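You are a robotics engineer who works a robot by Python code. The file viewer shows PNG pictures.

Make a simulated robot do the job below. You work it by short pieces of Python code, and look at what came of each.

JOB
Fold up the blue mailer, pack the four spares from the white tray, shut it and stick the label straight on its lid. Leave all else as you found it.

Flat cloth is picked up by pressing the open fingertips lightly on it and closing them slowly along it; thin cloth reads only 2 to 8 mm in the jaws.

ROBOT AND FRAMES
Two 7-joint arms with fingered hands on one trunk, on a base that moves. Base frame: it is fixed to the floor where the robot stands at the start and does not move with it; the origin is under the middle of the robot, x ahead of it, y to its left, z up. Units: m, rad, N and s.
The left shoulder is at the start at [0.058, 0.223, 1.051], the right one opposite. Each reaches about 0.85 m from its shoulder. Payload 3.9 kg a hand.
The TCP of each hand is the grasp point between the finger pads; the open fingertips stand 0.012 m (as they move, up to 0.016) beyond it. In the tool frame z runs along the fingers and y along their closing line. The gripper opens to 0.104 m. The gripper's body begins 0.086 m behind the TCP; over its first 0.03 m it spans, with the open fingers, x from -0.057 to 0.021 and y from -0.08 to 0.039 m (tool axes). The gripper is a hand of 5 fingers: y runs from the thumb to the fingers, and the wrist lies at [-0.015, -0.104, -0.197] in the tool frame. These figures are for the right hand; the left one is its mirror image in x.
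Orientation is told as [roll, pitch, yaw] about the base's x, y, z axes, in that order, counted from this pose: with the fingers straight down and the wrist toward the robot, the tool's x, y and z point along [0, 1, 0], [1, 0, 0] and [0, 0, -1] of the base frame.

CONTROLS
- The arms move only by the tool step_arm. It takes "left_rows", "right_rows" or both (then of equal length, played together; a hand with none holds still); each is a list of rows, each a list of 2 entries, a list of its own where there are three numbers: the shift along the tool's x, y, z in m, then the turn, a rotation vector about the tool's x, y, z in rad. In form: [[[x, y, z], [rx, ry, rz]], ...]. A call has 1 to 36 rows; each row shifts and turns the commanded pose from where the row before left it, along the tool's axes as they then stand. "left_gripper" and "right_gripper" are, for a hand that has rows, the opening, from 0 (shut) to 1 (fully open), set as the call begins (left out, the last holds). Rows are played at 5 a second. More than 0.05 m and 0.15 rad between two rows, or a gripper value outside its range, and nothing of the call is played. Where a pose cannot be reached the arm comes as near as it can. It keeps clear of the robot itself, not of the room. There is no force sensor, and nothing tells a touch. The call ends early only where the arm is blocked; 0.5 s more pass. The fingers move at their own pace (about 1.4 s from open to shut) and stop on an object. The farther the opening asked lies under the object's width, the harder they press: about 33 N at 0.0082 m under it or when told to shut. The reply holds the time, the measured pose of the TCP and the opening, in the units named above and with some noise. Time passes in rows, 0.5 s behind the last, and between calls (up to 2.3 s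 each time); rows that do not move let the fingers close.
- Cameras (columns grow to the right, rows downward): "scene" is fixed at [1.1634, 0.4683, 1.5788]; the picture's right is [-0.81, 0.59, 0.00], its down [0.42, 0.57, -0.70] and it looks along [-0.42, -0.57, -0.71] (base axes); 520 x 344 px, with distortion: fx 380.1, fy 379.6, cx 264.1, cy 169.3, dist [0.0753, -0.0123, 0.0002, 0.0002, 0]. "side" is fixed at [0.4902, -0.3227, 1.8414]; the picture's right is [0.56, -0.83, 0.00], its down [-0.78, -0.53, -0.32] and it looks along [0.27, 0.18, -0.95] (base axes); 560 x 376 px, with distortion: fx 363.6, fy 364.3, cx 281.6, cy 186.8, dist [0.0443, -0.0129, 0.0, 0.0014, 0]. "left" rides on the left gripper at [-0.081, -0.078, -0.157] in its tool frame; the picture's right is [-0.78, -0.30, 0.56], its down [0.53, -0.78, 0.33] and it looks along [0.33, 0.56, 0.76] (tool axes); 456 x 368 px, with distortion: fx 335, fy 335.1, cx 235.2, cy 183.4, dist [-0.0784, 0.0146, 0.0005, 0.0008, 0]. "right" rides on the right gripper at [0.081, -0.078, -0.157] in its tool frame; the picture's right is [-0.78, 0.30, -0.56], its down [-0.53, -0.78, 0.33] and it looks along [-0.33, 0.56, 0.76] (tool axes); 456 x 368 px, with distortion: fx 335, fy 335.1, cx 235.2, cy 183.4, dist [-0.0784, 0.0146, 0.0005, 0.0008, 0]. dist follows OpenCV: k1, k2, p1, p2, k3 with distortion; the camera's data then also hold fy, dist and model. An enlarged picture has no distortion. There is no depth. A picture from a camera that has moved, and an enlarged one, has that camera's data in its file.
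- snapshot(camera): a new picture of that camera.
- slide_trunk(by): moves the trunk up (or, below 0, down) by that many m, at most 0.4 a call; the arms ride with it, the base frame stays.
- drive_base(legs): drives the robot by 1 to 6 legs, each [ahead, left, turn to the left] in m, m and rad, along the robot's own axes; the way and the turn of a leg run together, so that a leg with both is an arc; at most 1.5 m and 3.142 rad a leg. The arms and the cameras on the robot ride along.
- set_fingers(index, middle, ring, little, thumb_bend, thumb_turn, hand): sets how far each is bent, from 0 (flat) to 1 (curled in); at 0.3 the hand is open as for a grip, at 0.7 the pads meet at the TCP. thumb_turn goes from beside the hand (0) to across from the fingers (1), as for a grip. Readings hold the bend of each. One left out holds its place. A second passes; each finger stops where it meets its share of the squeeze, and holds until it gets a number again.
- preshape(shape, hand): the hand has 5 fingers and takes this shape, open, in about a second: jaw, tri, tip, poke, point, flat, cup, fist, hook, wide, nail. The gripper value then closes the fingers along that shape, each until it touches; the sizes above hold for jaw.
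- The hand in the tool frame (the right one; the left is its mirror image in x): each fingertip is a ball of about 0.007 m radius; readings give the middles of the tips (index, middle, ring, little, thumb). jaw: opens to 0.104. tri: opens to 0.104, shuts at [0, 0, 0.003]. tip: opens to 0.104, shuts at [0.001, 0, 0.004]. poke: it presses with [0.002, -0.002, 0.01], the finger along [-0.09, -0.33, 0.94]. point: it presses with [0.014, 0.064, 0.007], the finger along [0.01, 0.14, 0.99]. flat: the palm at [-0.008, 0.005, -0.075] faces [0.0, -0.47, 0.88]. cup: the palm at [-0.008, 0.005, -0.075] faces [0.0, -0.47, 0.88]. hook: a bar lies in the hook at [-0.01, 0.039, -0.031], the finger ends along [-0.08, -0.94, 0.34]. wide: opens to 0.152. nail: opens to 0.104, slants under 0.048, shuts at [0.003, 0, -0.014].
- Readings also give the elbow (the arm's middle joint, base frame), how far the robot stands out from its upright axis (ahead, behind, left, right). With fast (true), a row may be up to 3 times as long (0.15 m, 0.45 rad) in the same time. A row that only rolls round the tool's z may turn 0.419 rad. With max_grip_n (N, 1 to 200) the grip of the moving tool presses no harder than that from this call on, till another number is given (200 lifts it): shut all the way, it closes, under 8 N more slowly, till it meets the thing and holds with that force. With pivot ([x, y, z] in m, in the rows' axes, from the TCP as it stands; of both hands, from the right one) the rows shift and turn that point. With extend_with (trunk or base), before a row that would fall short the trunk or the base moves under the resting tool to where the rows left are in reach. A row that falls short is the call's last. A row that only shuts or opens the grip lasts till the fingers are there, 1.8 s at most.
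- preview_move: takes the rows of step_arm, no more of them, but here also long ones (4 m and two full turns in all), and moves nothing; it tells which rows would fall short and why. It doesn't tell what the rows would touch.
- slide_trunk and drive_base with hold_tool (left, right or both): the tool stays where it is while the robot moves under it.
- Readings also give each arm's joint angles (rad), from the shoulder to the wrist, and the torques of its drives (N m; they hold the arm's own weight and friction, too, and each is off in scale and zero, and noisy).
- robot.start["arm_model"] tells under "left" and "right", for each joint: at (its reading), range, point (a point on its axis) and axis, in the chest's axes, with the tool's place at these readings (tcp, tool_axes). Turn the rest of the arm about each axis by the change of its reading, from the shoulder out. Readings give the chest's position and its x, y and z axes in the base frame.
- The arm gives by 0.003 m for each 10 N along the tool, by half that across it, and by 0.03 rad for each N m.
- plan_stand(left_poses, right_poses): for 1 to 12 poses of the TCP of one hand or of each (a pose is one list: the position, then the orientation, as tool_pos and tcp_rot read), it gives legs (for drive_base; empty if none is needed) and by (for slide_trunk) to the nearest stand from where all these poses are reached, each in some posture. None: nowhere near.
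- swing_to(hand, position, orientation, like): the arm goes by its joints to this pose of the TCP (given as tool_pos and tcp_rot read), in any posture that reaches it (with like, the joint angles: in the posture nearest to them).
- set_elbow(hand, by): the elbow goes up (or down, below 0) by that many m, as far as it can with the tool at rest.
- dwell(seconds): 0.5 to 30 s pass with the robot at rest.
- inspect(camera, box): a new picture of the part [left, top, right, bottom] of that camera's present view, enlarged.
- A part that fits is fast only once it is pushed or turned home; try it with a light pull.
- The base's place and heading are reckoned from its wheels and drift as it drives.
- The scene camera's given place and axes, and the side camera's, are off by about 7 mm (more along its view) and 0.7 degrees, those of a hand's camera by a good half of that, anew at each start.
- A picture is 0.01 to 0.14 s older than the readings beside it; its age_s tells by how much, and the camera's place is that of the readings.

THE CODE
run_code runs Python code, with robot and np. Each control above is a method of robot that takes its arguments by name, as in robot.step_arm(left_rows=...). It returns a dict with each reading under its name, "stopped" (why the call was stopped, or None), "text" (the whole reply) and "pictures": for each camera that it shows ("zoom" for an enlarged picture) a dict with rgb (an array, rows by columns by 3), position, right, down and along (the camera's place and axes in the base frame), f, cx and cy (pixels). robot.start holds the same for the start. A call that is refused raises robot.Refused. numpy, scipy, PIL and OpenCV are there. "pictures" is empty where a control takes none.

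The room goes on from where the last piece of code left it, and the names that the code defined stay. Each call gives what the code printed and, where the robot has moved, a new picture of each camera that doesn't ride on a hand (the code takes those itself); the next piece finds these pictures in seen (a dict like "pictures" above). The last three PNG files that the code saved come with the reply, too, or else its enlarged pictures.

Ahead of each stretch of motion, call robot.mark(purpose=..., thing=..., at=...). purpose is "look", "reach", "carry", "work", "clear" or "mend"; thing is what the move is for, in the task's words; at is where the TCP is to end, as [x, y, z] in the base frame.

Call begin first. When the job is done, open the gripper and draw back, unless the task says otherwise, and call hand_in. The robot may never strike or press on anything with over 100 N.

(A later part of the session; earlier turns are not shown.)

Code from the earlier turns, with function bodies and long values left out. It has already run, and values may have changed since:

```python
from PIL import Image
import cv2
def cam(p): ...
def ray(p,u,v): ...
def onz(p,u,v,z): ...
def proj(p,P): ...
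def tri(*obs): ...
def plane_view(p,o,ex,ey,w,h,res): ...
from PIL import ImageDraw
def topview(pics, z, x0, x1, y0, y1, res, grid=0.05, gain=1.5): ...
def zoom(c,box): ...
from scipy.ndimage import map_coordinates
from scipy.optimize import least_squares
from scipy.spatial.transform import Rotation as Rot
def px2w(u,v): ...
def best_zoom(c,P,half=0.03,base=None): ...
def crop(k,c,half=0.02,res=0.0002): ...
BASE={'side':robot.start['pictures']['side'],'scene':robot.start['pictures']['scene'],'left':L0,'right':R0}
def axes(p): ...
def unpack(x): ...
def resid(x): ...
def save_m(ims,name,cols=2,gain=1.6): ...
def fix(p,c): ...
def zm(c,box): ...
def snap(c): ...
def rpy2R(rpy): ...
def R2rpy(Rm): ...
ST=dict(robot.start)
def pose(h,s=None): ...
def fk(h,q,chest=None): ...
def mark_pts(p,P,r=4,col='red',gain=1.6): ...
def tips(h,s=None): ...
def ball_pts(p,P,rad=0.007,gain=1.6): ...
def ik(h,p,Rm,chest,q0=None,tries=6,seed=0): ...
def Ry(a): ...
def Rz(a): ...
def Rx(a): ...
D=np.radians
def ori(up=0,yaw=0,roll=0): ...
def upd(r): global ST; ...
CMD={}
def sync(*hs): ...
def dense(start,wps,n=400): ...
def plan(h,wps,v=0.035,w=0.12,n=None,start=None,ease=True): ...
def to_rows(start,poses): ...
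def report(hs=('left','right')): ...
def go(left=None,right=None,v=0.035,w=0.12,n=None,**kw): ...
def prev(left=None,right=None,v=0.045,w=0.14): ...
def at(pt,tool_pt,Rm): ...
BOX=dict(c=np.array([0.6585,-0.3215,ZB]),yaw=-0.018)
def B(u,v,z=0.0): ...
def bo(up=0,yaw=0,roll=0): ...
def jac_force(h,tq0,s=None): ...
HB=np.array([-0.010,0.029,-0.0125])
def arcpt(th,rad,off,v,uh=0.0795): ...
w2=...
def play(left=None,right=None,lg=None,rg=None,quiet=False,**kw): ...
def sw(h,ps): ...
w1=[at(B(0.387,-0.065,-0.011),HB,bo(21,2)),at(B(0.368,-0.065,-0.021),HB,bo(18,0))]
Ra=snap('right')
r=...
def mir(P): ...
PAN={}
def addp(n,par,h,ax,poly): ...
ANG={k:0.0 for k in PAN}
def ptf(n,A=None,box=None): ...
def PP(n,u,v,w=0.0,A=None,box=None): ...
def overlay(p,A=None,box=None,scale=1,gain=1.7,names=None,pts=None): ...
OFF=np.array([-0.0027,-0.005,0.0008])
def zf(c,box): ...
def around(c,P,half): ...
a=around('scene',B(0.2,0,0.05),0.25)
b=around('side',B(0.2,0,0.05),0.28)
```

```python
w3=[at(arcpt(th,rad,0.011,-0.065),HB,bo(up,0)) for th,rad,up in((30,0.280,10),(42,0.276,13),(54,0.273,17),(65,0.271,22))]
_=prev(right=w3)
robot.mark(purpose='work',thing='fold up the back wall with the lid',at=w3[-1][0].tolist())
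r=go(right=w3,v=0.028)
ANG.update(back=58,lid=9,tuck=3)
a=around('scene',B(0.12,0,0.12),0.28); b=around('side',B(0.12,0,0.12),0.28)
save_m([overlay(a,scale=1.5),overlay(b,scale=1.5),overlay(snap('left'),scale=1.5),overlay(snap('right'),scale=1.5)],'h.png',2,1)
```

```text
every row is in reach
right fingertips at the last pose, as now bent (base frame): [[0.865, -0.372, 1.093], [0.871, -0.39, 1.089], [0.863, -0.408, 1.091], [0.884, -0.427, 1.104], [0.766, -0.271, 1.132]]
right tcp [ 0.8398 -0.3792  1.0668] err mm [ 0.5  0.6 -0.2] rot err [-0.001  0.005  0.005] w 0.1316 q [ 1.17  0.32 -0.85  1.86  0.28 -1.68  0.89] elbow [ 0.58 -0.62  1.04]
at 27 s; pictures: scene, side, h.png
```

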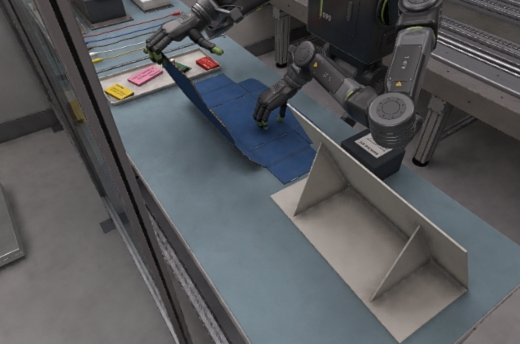

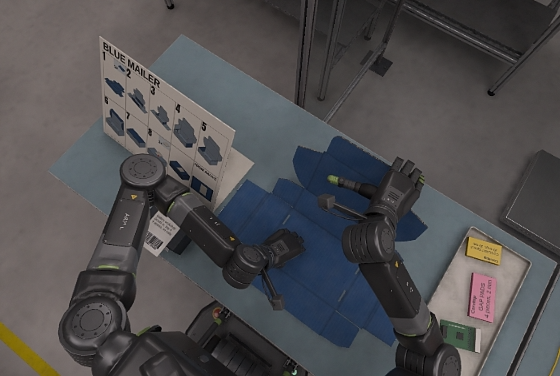

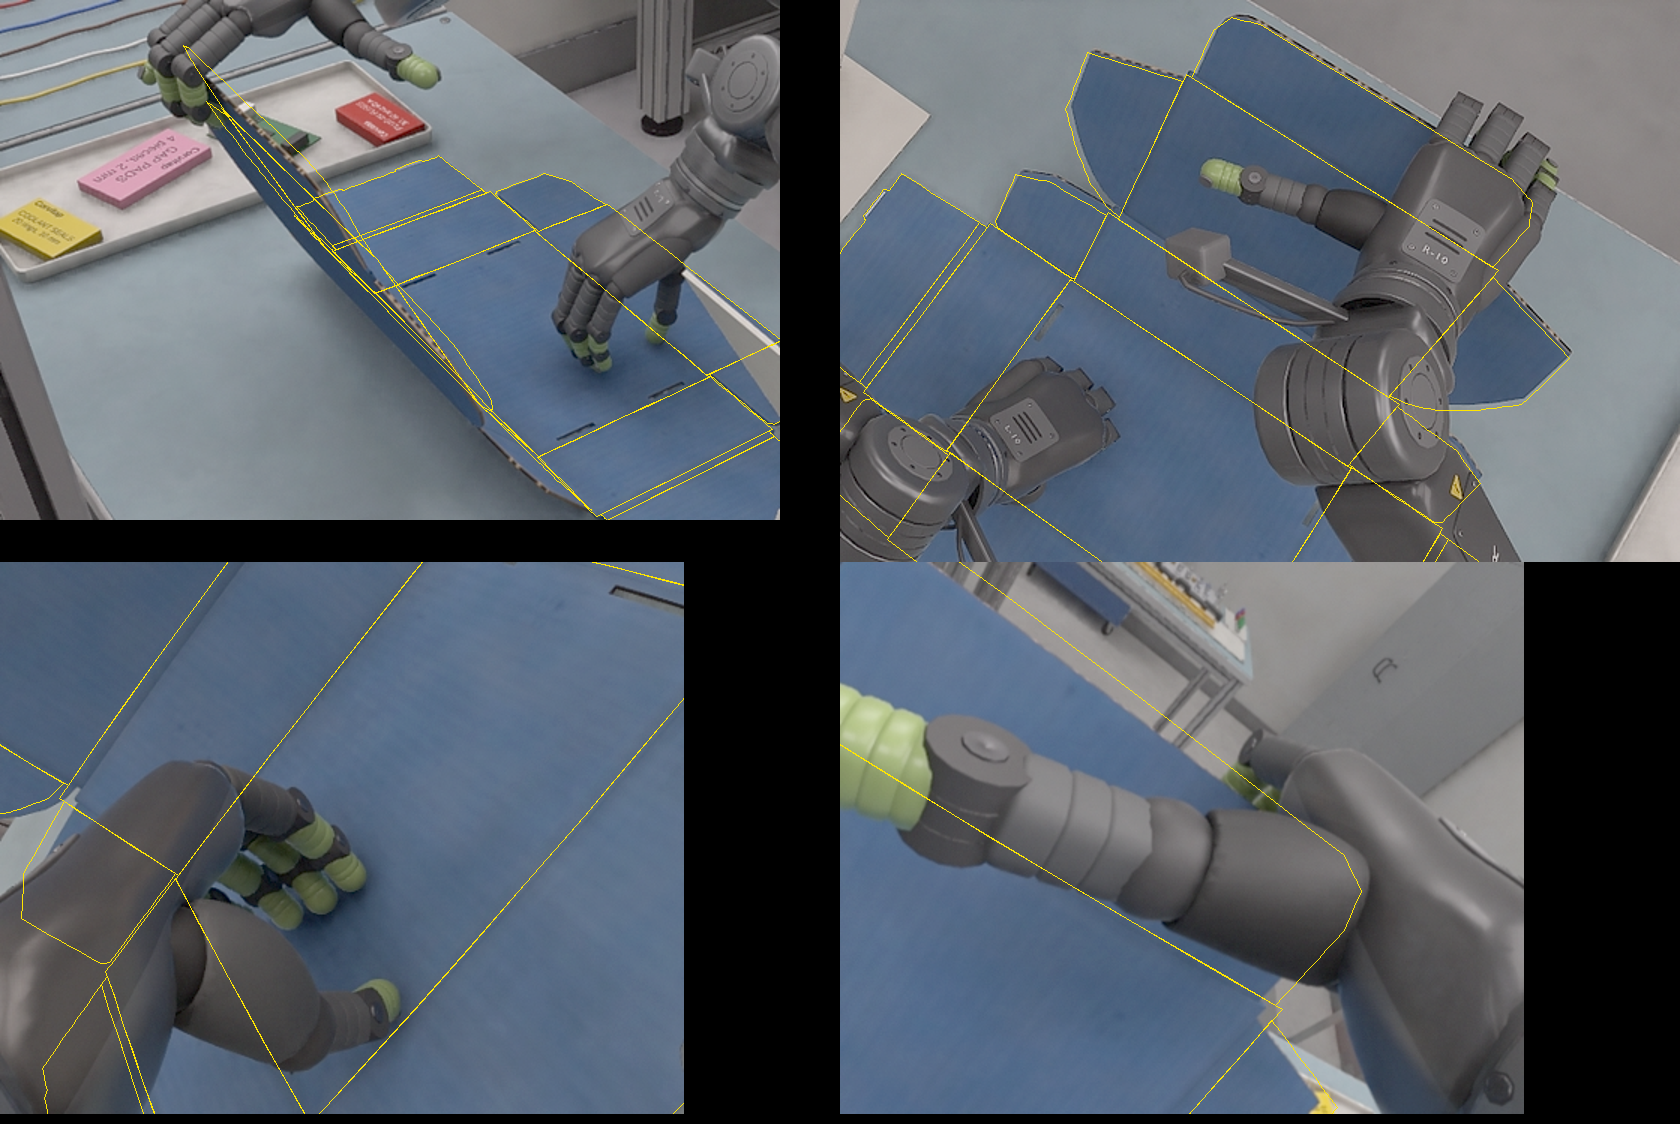

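```python
from matplotlib.path import Path as _P
```

```text
Traceback (most recent call last):
  File "code29", line 2, in <module>
    from matplotlib.path import Path as _P
ModuleNotFoundError: No module named 'matplotlib'
at 27 s; pictures: none, as the robot has not moved
```

```python
def blueness(p):
    im=cv2.GaussianBlur(p['rgb'].astype(np.float32),(0,0),0.8); s=im.sum(2)+12
    return (im[...,2]-im[...,0])/s+0.6*(im[...,2]-im[...,1])/s
SAMP=[]
for n,pn in PAN.items():
    poly=pn['poly']; cen=poly.mean(0)
    for a_,b_ in zip(poly,np.roll(poly,-1,0)):
        L_=np.linalg.norm(b_-a_)
        if L_<0.012: continue
        mid=(a_+b_)/2; t_=(b_-a_)/L_; nr=np.array([t_[1],-t_[0]]); nr*=np.sign(nr@(mid-cen))
        for s_ in np.linspace(0,1,max(2,int(L_/0.008))+2)[1:-1]: SAMP.append((n,a_+(b_-a_)*s_,t_,nr))
SN=np.array([s[0] for s in SAMP]); SU=np.array([np.r_[s[1],0] for s in SAMP]); STn=np.array([np.r_[s[2],0] for s in SAMP]); SNr=np.array([np.r_[s[3],0] for s in SAMP])
def inpoly(poly,Q):
    x,y=Q[:,0],Q[:,1]; ins=np.zeros(len(Q),bool)
    for (x1,y1),(x2,y2) in zip(poly,np.roll(poly,-1,0)):
        if y1!=y2: ins^=((y1>y)!=(y2>y))&(x<(x2-x1)*(y-y1)/(y2-y1)+x1)
    return ins
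def world_s(A,box,U):
    X=np.zeros_like(U)
    for n in PAN:
        Rm,t=ptf(n,A,box); m=SN==n; X[m]=t+U[m]@Rm.T
    return X
def hits(o,X,A,box,skip=None,tmax=None):
    hit=np.zeros(len(X),bool)
    for n in PAN:
        Rm,t=ptf(n,A,box); ol=Rm.T@(o-t); Xl=(X-t)@Rm; d=Xl-ol
        s=-ol[2]/np.where(abs(d[:,2])<1e-9,1e-9,d[:,2]); Q=ol+s[:,None]*d
        h=inpoly(PAN[n]['poly'],Q)&(s>0)
        if tmax is not None: h&=(s<1-tmax/np.linalg.norm(d,axis=1))
        if skip is not None: h&=(skip!=n)
        hit|=h
    return hit
def autofit(pics,free,pose_free=False,rads=(0.012,0.008,0.005,0.003,0.002),thr=0.22,verbose=True,ties=None,zfree=False):
    global ANG,BOX
    BL=[blueness(p) for p in pics]
    def mk(x):
        A=dict(ANG); A.update(zip(free,x[:len(free)])); box=dict(BOX)
        for k,k2 in (ties or {}).items(): A[k]=A[k2]
        if pose_free: box['c']=BOX['c']+[x[-4]*1e-3,x[-3]*1e-3,x[-1]*1e-3*zfree]; box['yaw']=BOX['yaw']+D(x[-2])
        return A,box
    x=np.r_[[ANG[k] for k in free],np.zeros(4 if pose_free else 0)]; xi=x.copy()
    for rad in rads:
        A,box=mk(x); X=world_s(A,box,SU); Xt=world_s(A,box,SU+STn*0.002); Xo=world_s(A,box,SU+SNr*0.0035); M=[]
        for p,bl in zip(pics,BL):
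            c=(X-p['position'])@axes(p).T; ok=(c[:,2]>0.04)&(np.hypot(c[:,0],c[:,1])<1.0*c[:,2])
            uv=proj(p,X); tt=proj(p,Xt)-uv; oo=proj(p,Xo)-uv; nr=np.c_[tt[:,1],-tt[:,0]]; nr/=np.linalg.norm(nr,axis=1)[:,None]+1e-9
            sg=(nr*oo).sum(1); nr*=np.sign(sg)[:,None]; mpp=np.abs(c[:,2])/p['f']
            ok&=(uv[:,0]>3)&(uv[:,0]<bl.shape[1]-4)&(uv[:,1]>3)&(uv[:,1]<bl.shape[0]-4)&(abs(sg)*mpp>0.0005)
            ok&=~hits(p['position'],X,A,box,SN,0.003); ok&=~hits(p['position'],Xo,A,box,SN)
            idx=[];tg=[]
            for i in np.where(ok)[0]:
                Rr=max(2.5,rad/mpp[i]); s=np.arange(-Rr-3,Rr+3.01,0.5)
                pr=map_coordinates(bl,[uv[i,1]+s*nr[i,1],uv[i,0]+s*nr[i,0]],order=1,mode='nearest')
                k=[j for j in range(6,len(s)-7) if pr[j]>=thr>pr[j+1] and pr[j-6:j-2].mean()>thr+0.02]
                if not k: continue
                j=min(k,key=lambda j:abs(s[j])); hi_=pr[j-6:j-2].mean(); lo_=pr[j+3:j+7].mean(); 
                g=-np.diff(pr[j-4:j+6]); g=np.maximum(g,0)**2; s0=(g*(s[j-4:j+5]+.25)).sum()/g.sum()
                idx.append(i); tg.append(uv[i]+s0*nr[i])
            M.append((p,np.array(idx,int),np.array(tg).reshape(-1,2),nr[idx],mpp[idx]))
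        def f(x_):
            A,box=mk(x_); X=world_s(A,box,SU)
            return np.concatenate([((proj(p,X[i])-tg)*nr).sum(1)*mpp*1000 for p,i,tg,nr,mpp in M if len(i)]+[(x_-xi)*0.03])
        s_=least_squares(f,x,loss='soft_l1' if rad>0.006 else 'cauchy',f_scale=max(0.6,rad*150)); x=s_.x
    A,box=mk(x); ANG.update(A); BOX.update(box)
    if verbose:
        cnt={k:int(sum((SN[m[1]]==k).sum() for m in M)) for k in free}
        print('fit',{k:(round(float(ANG[k]),1),cnt[k]) for k in free},'box',BOX['c'].round(4),round(BOX['yaw'],4),'n',[len(m[1]) for m in M],'med mm',np.median(abs(s_.fun)).round(2))
Lc=snap('left'); Rc=snap('right')
for p,uvs in((a,[(330,230),(100,250),(420,170)]),(b,[(250,200),(100,50),(400,260)]),(Lc,[(300,100),(60,250)]),(Rc,[(100,300),(420,360)])): print([round(float(blueness(p)[v,u]),2) for u,v in uvs])
ANG.update(back=52,lid=15,tuck=3)
autofit([a,b,Lc,Rc],['back','lid','tuck'])
save_m([overlay(a,scale=1.5),overlay(b,scale=1.5),overlay(Lc,scale=1.5),overlay(Rc,scale=1.5)],'h.png',2,1)
```

```text
[0.34, 0.08, -0.01]
[0.08, 0.06, -0.02]
[0.31, -0.03]
[0.35, 0.13]
fit {'back': (48.0, 30), 'lid': (21.9, 28), 'tuck': (-2.4, 22)} box [ 0.6585 -0.3215  0.8495] -0.018 n [120, 81, 0, 0] med mm 0.27
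at 27 s; pictures: h.png
```

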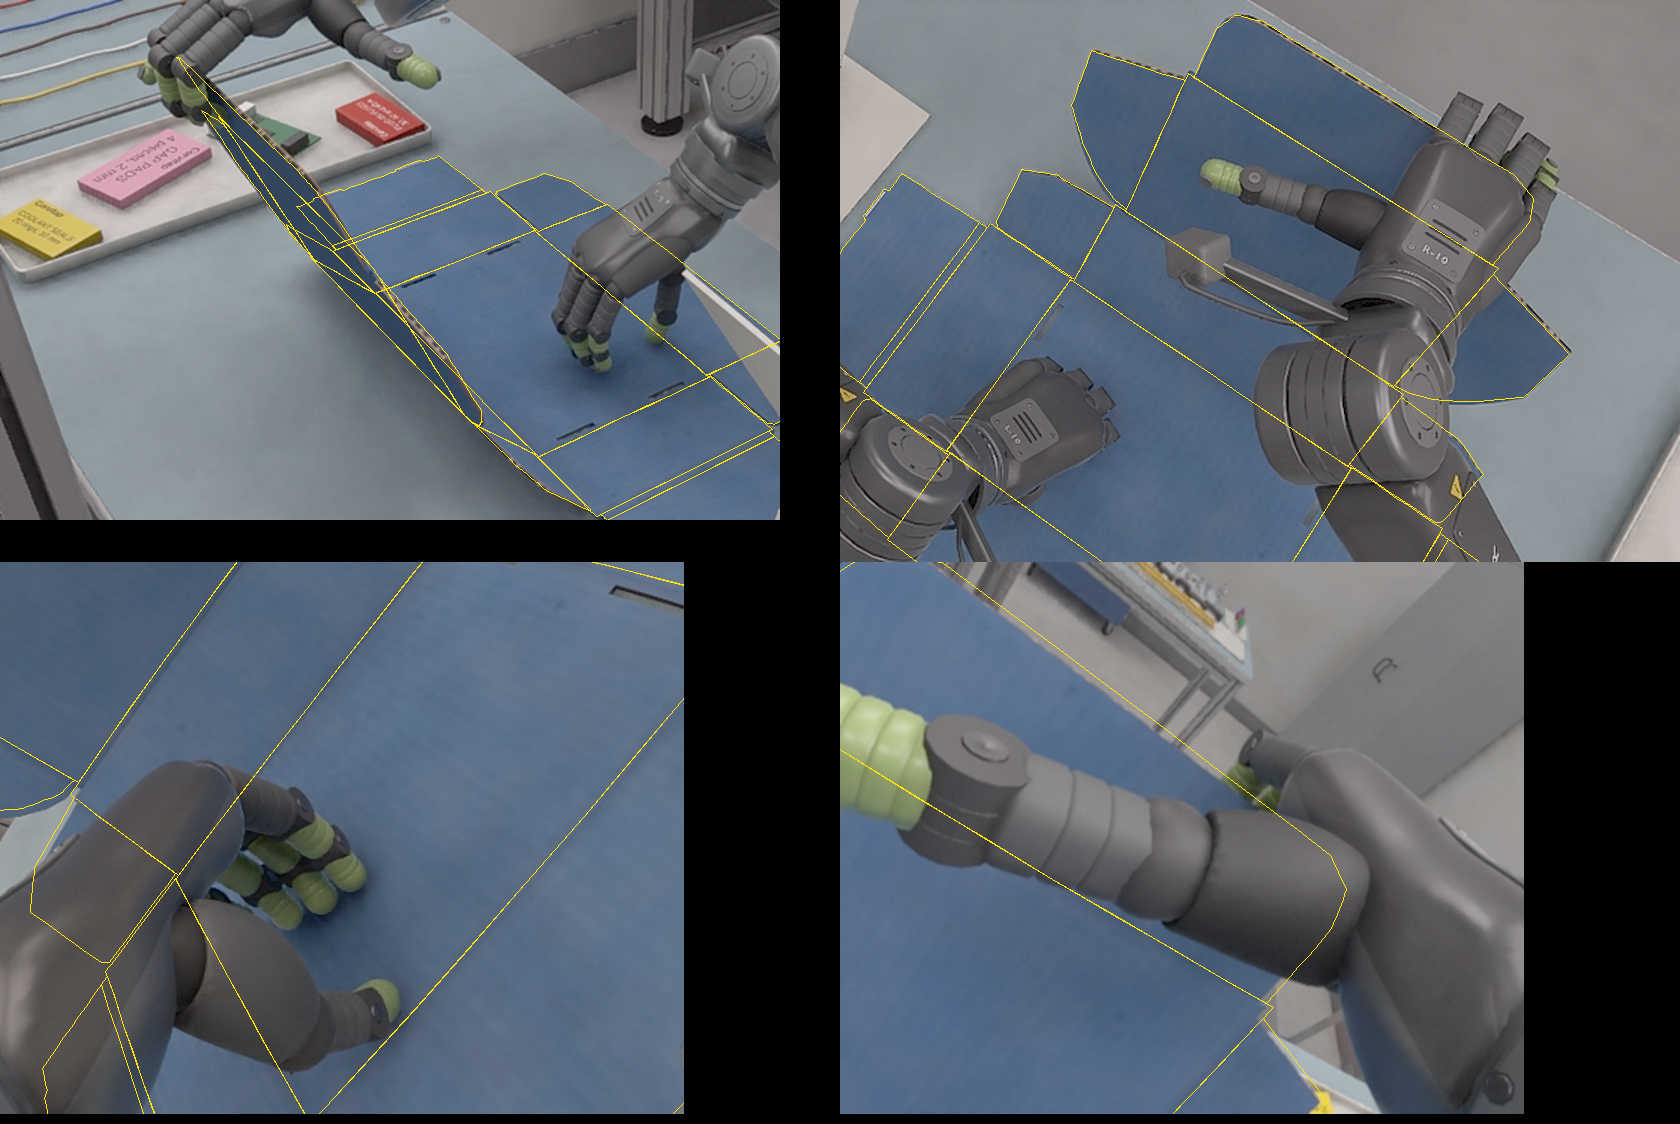

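```python
w4=[at(arcpt(th,rad,0.011,-0.065),HB,bo(up,3)) for th,rad,up in((74,0.269,29),(83,0.267,36))]
_=prev(right=w4)
robot.mark(purpose='work',thing='fold up the back wall with the lid',at=w4[-1][0].tolist())
r=go(right=w4,v=0.028)
ANG.update(back=63,lid=26,tuck=3)
a=around('scene',B(0.10,0,0.14),0.28); b=around('side',B(0.10,0,0.14),0.28); Lc=snap('left'); Rc=snap('right')
autofit([a,b,Lc,Rc],['back','lid','tuck'],rads=(0.015,0.012,0.008,0.006,0.004))
save_m([overlay(a,scale=1.5),overlay(b,scale=1.5),overlay(Lc,scale=1.5),overlay(Rc,scale=1.5)],'h.png',2,1)
```

```text
every row is in reach
right fingertips at the last pose, as now bent (base frame): [[0.783, -0.371, 1.117], [0.789, -0.388, 1.113], [0.783, -0.407, 1.115], [0.801, -0.425, 1.132], [0.671, -0.276, 1.13]]
right tcp [ 0.7628 -0.3813  1.0853] err mm [-1.  -2.   0.3] rot err [0.002 0.004 0.002] w 0.1316 q [ 1.08  0.42 -0.92  2.26  0.08 -1.74  0.98] elbow [ 0.55 -0.65  1.01]
fit {'back': (62.2, 0), 'lid': (28.3, 0), 'tuck': (-2.4, 65)} box [ 0.6585 -0.3215  0.8495] -0.018 n [110, 100, 5, 27] med mm 0.56
at 28 s; pictures: scene, side, h.png
```

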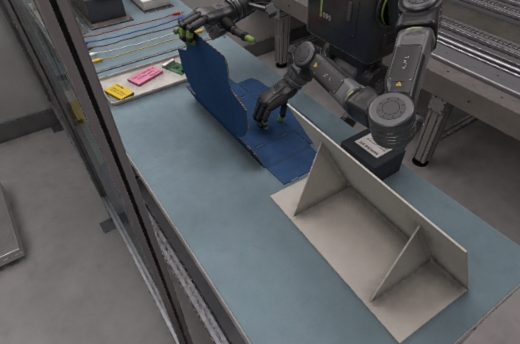

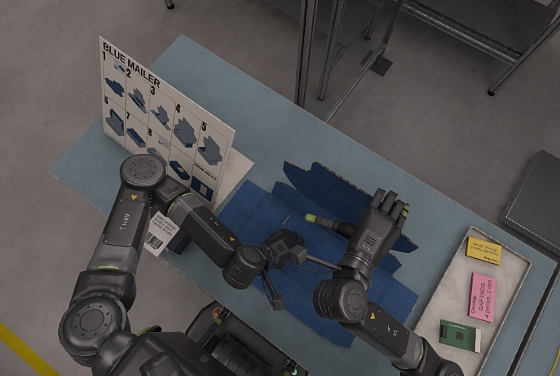

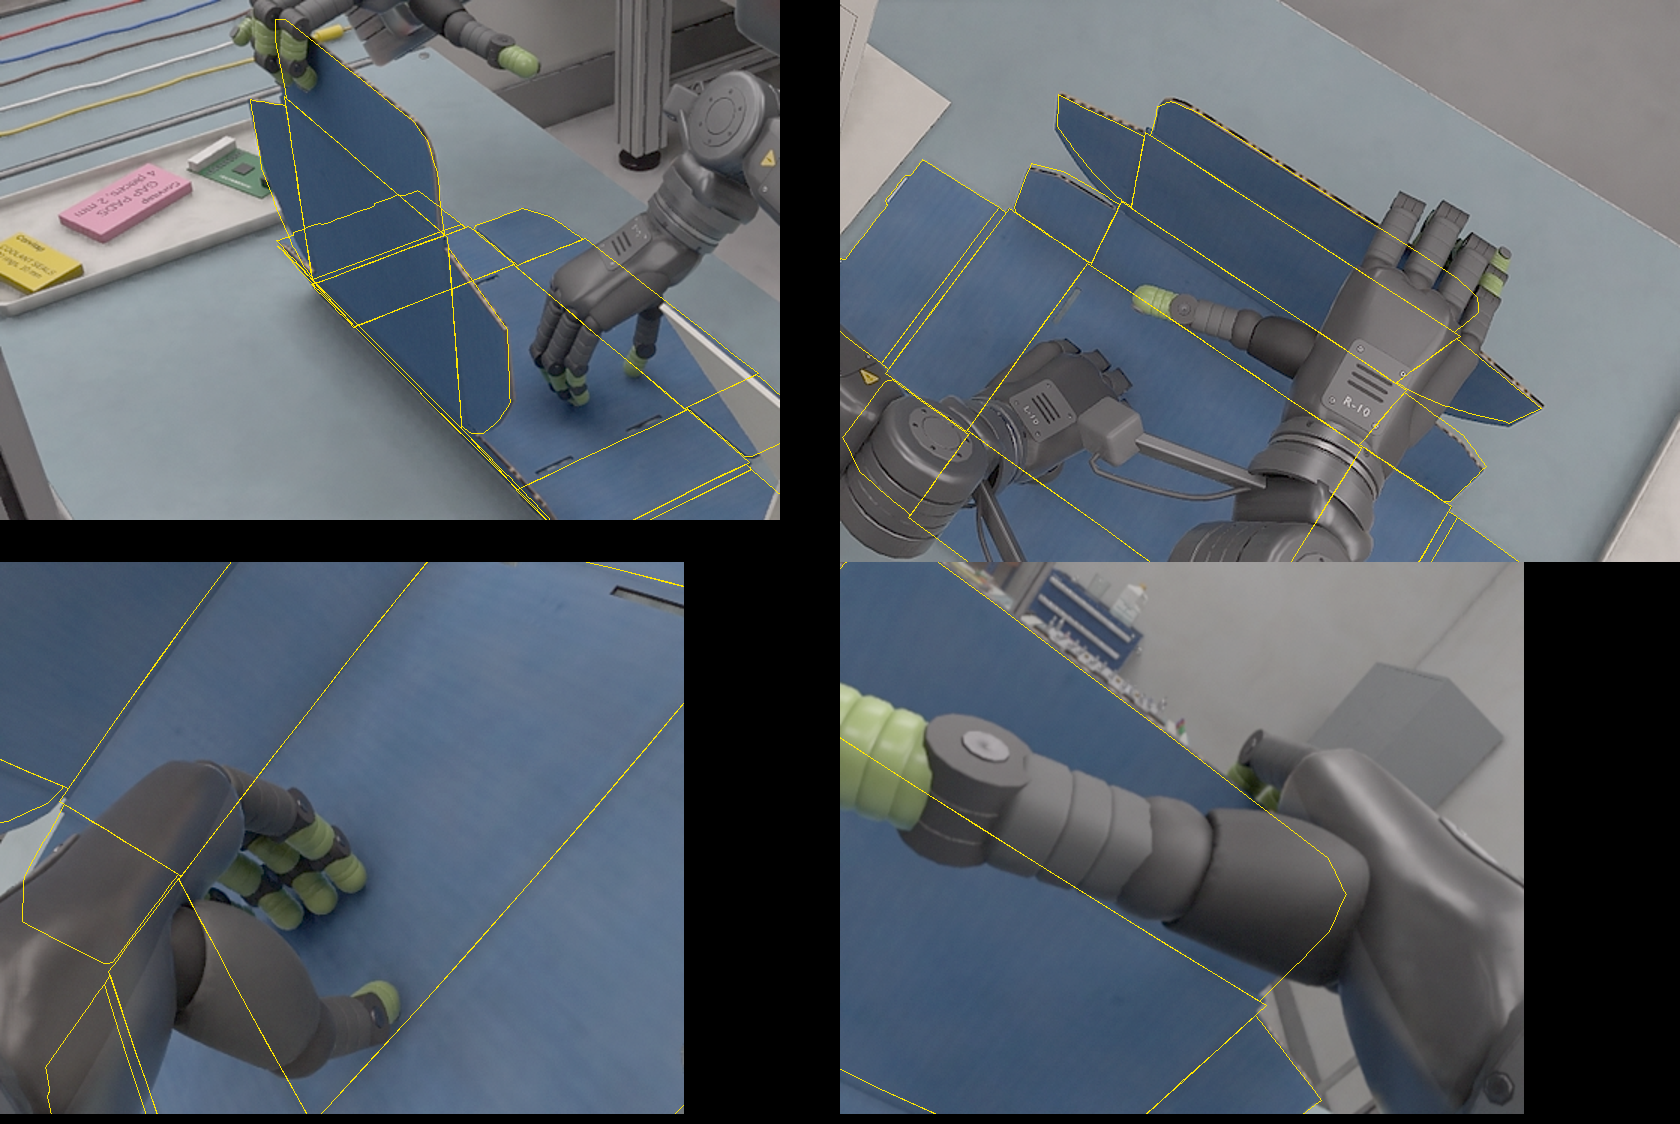

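```python
w5=[at(arcpt(th,rad,0.011,v),HB,bo(up,yw)) for th,rad,up,v,yw in((70,0.272,28,-0.07,4),(56,0.278,20,-0.085,8))]
robot.mark(purpose='clear',thing='tuck of the lid',at=w5[-1][0].tolist())
r=go(right=w5,v=0.028)
a=around('scene',B(0.12,0,0.14),0.28); b=around('side',B(0.12,0,0.14),0.28); Lc=snap('left'); Rc=snap('right')
ANG.update(back=45,lid=18,tuck=0)
save_m([overlay(a,scale=1.5),overlay(b,scale=1.5),overlay(Lc,scale=1.5),overlay(Rc,scale=1.5)],'h.png',2,1)
```

```text
right tcp [ 0.8789 -0.4045  1.0498] err mm [ 1.9 -0.8 -1.4] rot err [0.003 0.003 0.002] w 0.1315 q [ 1.16  0.4  -0.8   1.73  0.45 -1.44  0.72] elbow [ 0.56 -0.65  1.04]
at 30 s; pictures: scene, side, h.png
```

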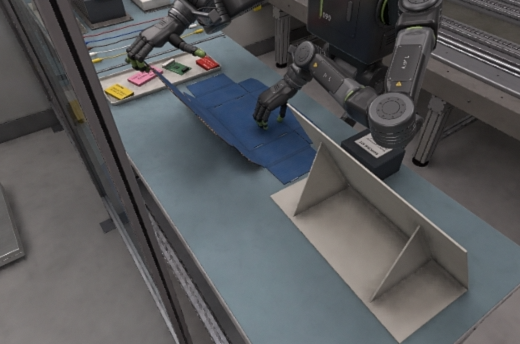

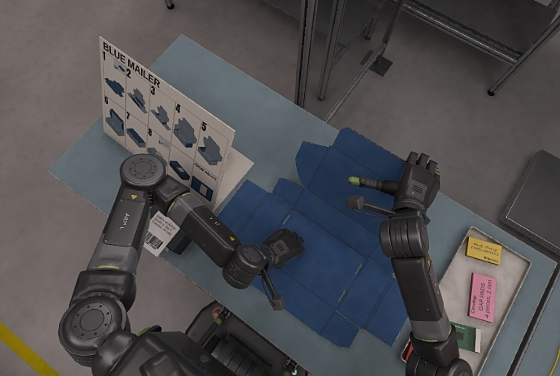

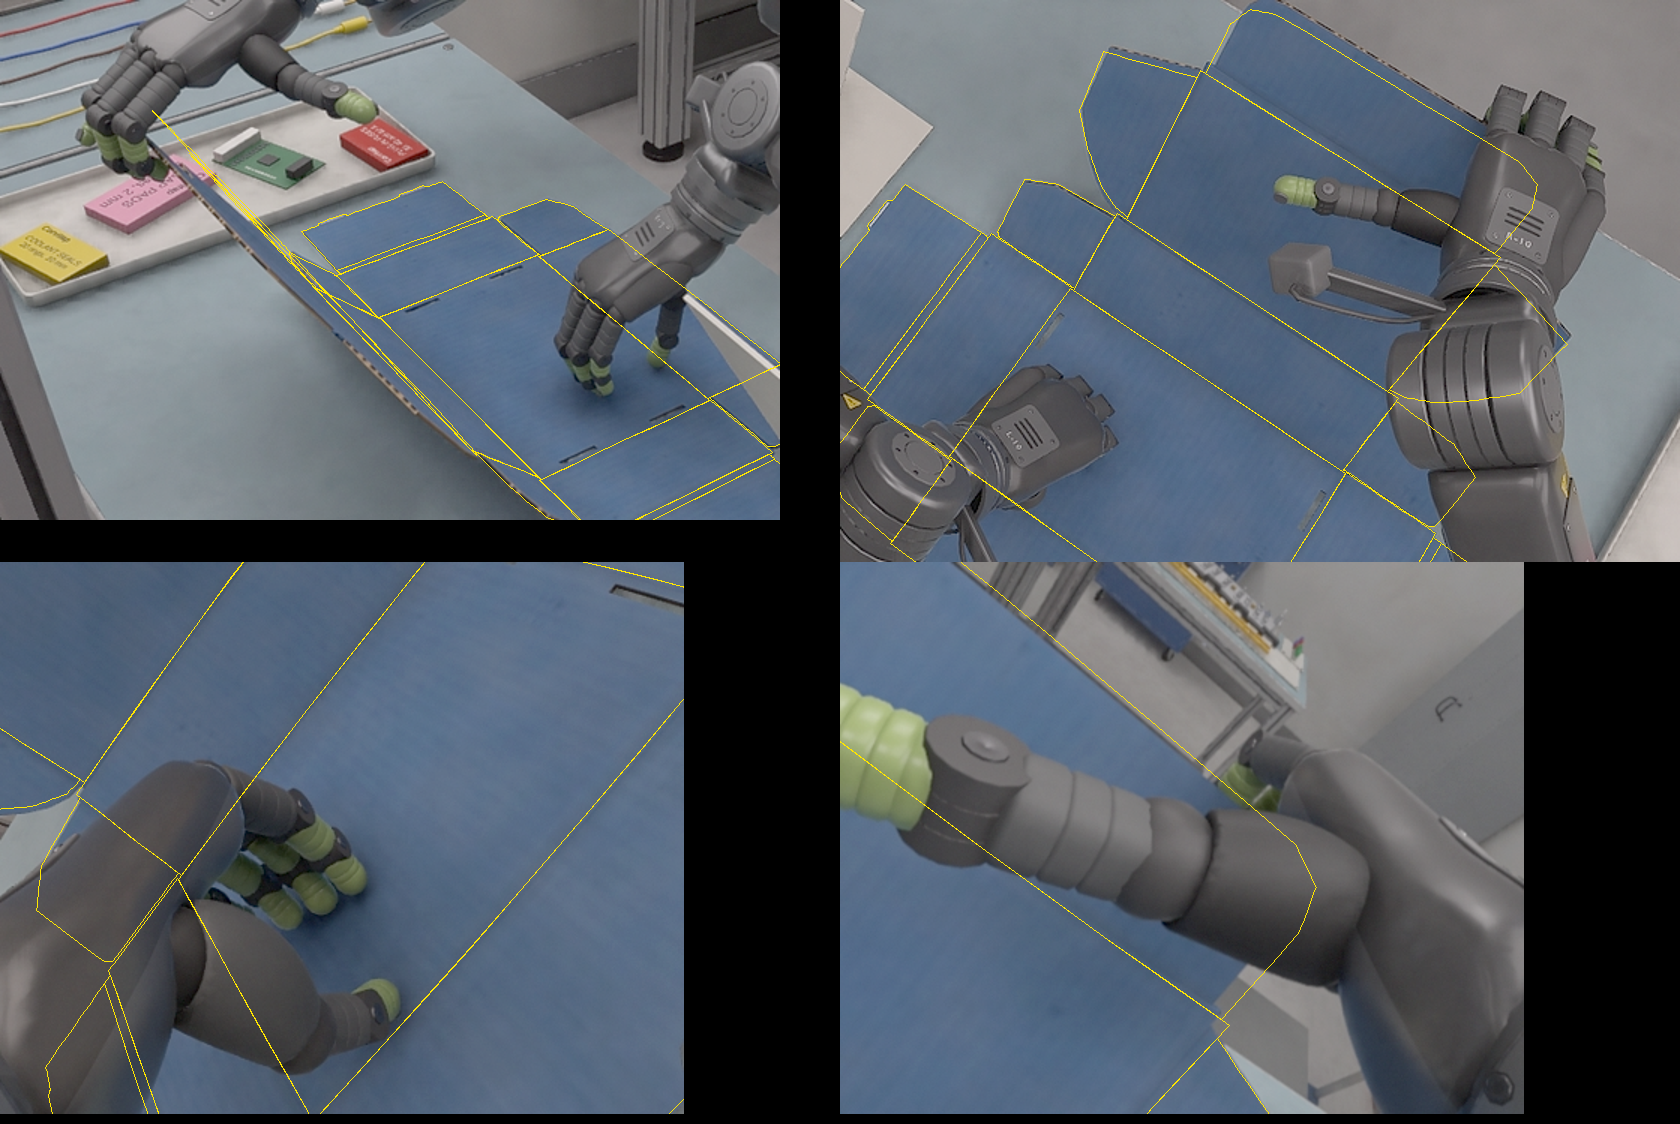

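```python
ANG.update(back=43,lid=16,tuck=0)
autofit([a,b,Lc,Rc],['back','lid','tuck'],rads=(0.012,0.008,0.006,0.004))
print(tips('right').round(3), ST['right_joint torques'])
w6=[at(arcpt(th,rad,0.011,v),HB,bo(up,yw)) for th,rad,up,v,yw in((46,0.281,17,-0.088,9),(36,0.284,15,-0.09,10))]
robot.mark(purpose='clear',thing='tuck of the lid',at=w6[-1][0].tolist())
r=go(right=w6,v=0.028)
a=around('scene',B(0.15,0,0.10),0.28); b=around('side',B(0.15,0,0.10),0.28); Lc=snap('left'); Rc=snap('right')
ANG.update(back=30,lid=9,tuck=0)
save_m([overlay(a,scale=1.5),overlay(b,scale=1.5),overlay(Lc,scale=1.5),overlay(Rc,scale=1.5)],'h.png',2,1)
```

```text
fit {'back': (47.8, 0), 'lid': (10.7, 2), 'tuck': (1.3, 42)} box [ 0.6585 -0.3215  0.8495] -0.018 n [75, 87, 7, 24] med mm 0.29
[[ 0.904 -0.393  1.076]
 [ 0.912 -0.411  1.072]
 [ 0.906 -0.428  1.073]
 [ 0.929 -0.446  1.085]
 [ 0.792 -0.308  1.119]] [22.32, -0.36, 5.24, 4.53, -0.52, 0.6, 0.08]
right tcp [ 0.9472 -0.411   0.9861] err mm [ 0.7  0.2 -0.9] rot err [0.003 0.001 0.002] w 0.1319 q [ 1.17  0.32 -0.82  1.35  0.51 -1.2   0.55] elbow [ 0.58 -0.62  1.04]
at 32 s; pictures: scene, side, h.png
```

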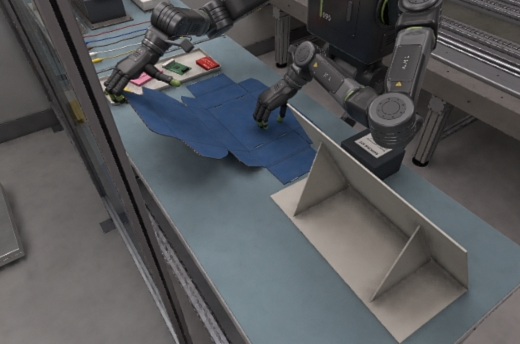

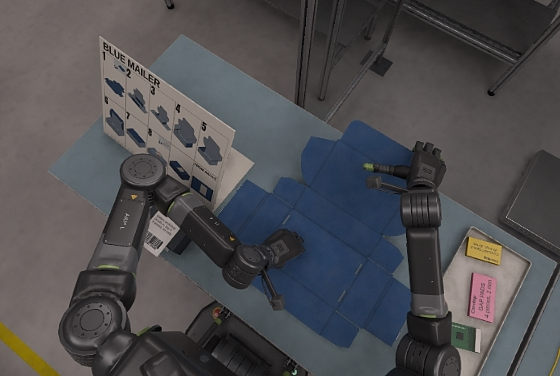

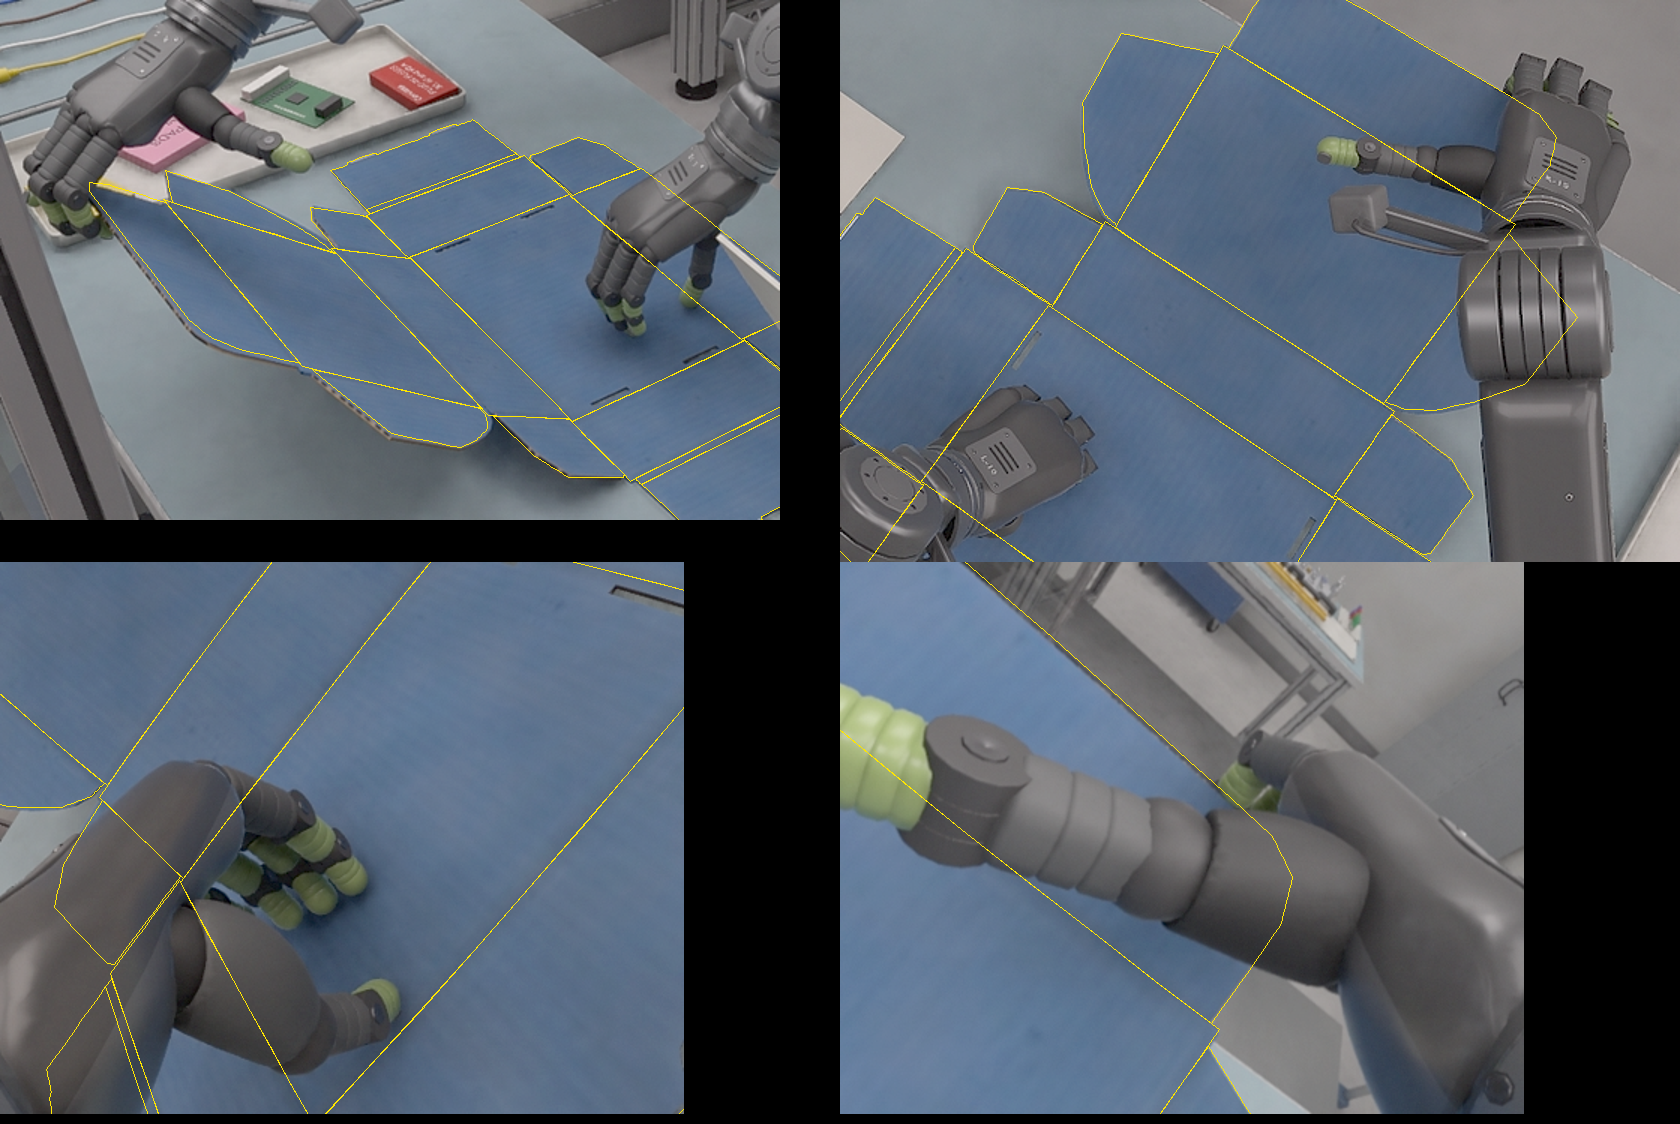

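```python
autofit([a,b,Lc,Rc],['back','lid','tuck'],rads=(0.008,0.006,0.004,0.003))
def in_panel(n,X):
    Rm,t=ptf(n); return (np.atleast_2d(X)-t)@Rm
p_,R_=pose('right'); tb=np.array(ST['right_fingertips'][:3])+0.0045*np.array([-0.08,-0.94,0.34])
print(in_panel('tuck',p_+tb@R_.T).round(4))
c=around('scene',B(0.32,-0.07,0.17),0.07); d=zm('right',[200,100,330,200])
save_m([overlay(c,scale=1.5),overlay(d,scale=1.5)],'h.png',2,1)
```

```text
fit {'back': (32.6, 0), 'lid': (4.1, 4), 'tuck': (2.5, 75)} box [ 0.6585 -0.3215  0.8495] -0.018 n [166, 91, 8, 23] med mm 0.49
[[ 0.3605 -0.073  -0.0099]
 [ 0.3642 -0.0901 -0.0193]
 [ 0.3625 -0.1074 -0.0149]]
at 32 s; pictures: h.png
```

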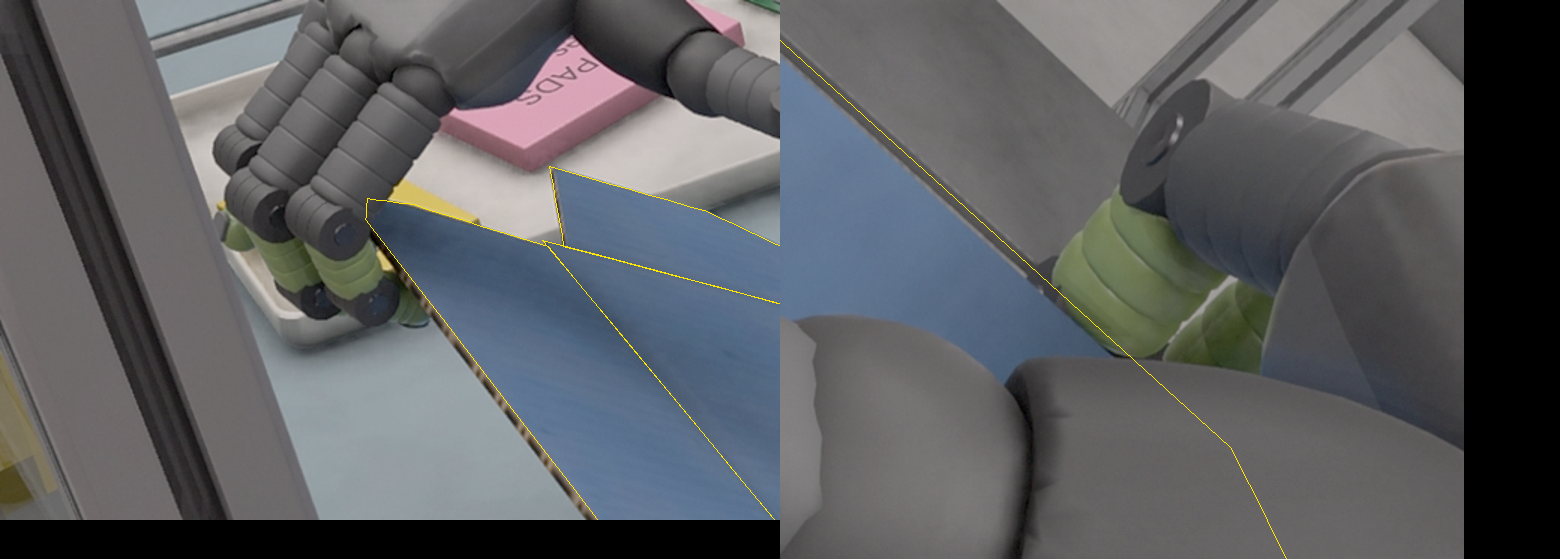

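```python
w7=[at(arcpt(26,0.286,0.011,-0.10),HB,bo(14,12)),at(arcpt(19,0.288,0.012,-0.125),HB,bo(14,15)),at(arcpt(19,0.286,0.012,-0.17),HB,bo(14,22)),at(B(0.33,-0.26,0.12),HB,bo(14,35)),at(B(0.24,-0.33,0.14),HB,bo(14,50))]
_=prev(right=w7)
robot.mark(purpose='clear',thing='tuck of the lid',at=w7[-1][0].tolist())
r=go(right=w7,v=0.03)
a=around('scene',B(0.15,0,0.05),0.28); b=around('side',B(0.15,0,0.05),0.28); Lc=snap('left'); Rc=snap('right')
ANG.update(back=20,lid=-5,tuck=0)
save_m([overlay(a,scale=1.5),overlay(b,scale=1.5),overlay(Lc,scale=1.5),overlay(Rc,scale=1.5)],'h.png',2,1)
```

```text
every row is in reach
right fingertips at the last pose, as now bent (base frame): [[0.882, -0.642, 0.992], [0.899, -0.649, 0.987], [0.908, -0.666, 0.991], [0.937, -0.662, 0.999], [0.746, -0.648, 1.045]]
right tcp [ 0.8707 -0.6691  0.9677] err mm [ 2.2 -1.  -2.7] rot err [0.003 0.    0.002] w 0.1319 q [ 1.07  0.81 -0.55  1.08  1.62 -1.3  -0.88] elbow [ 0.49 -0.76  1.05]
at 36 s; pictures: scene, side, h.png
```

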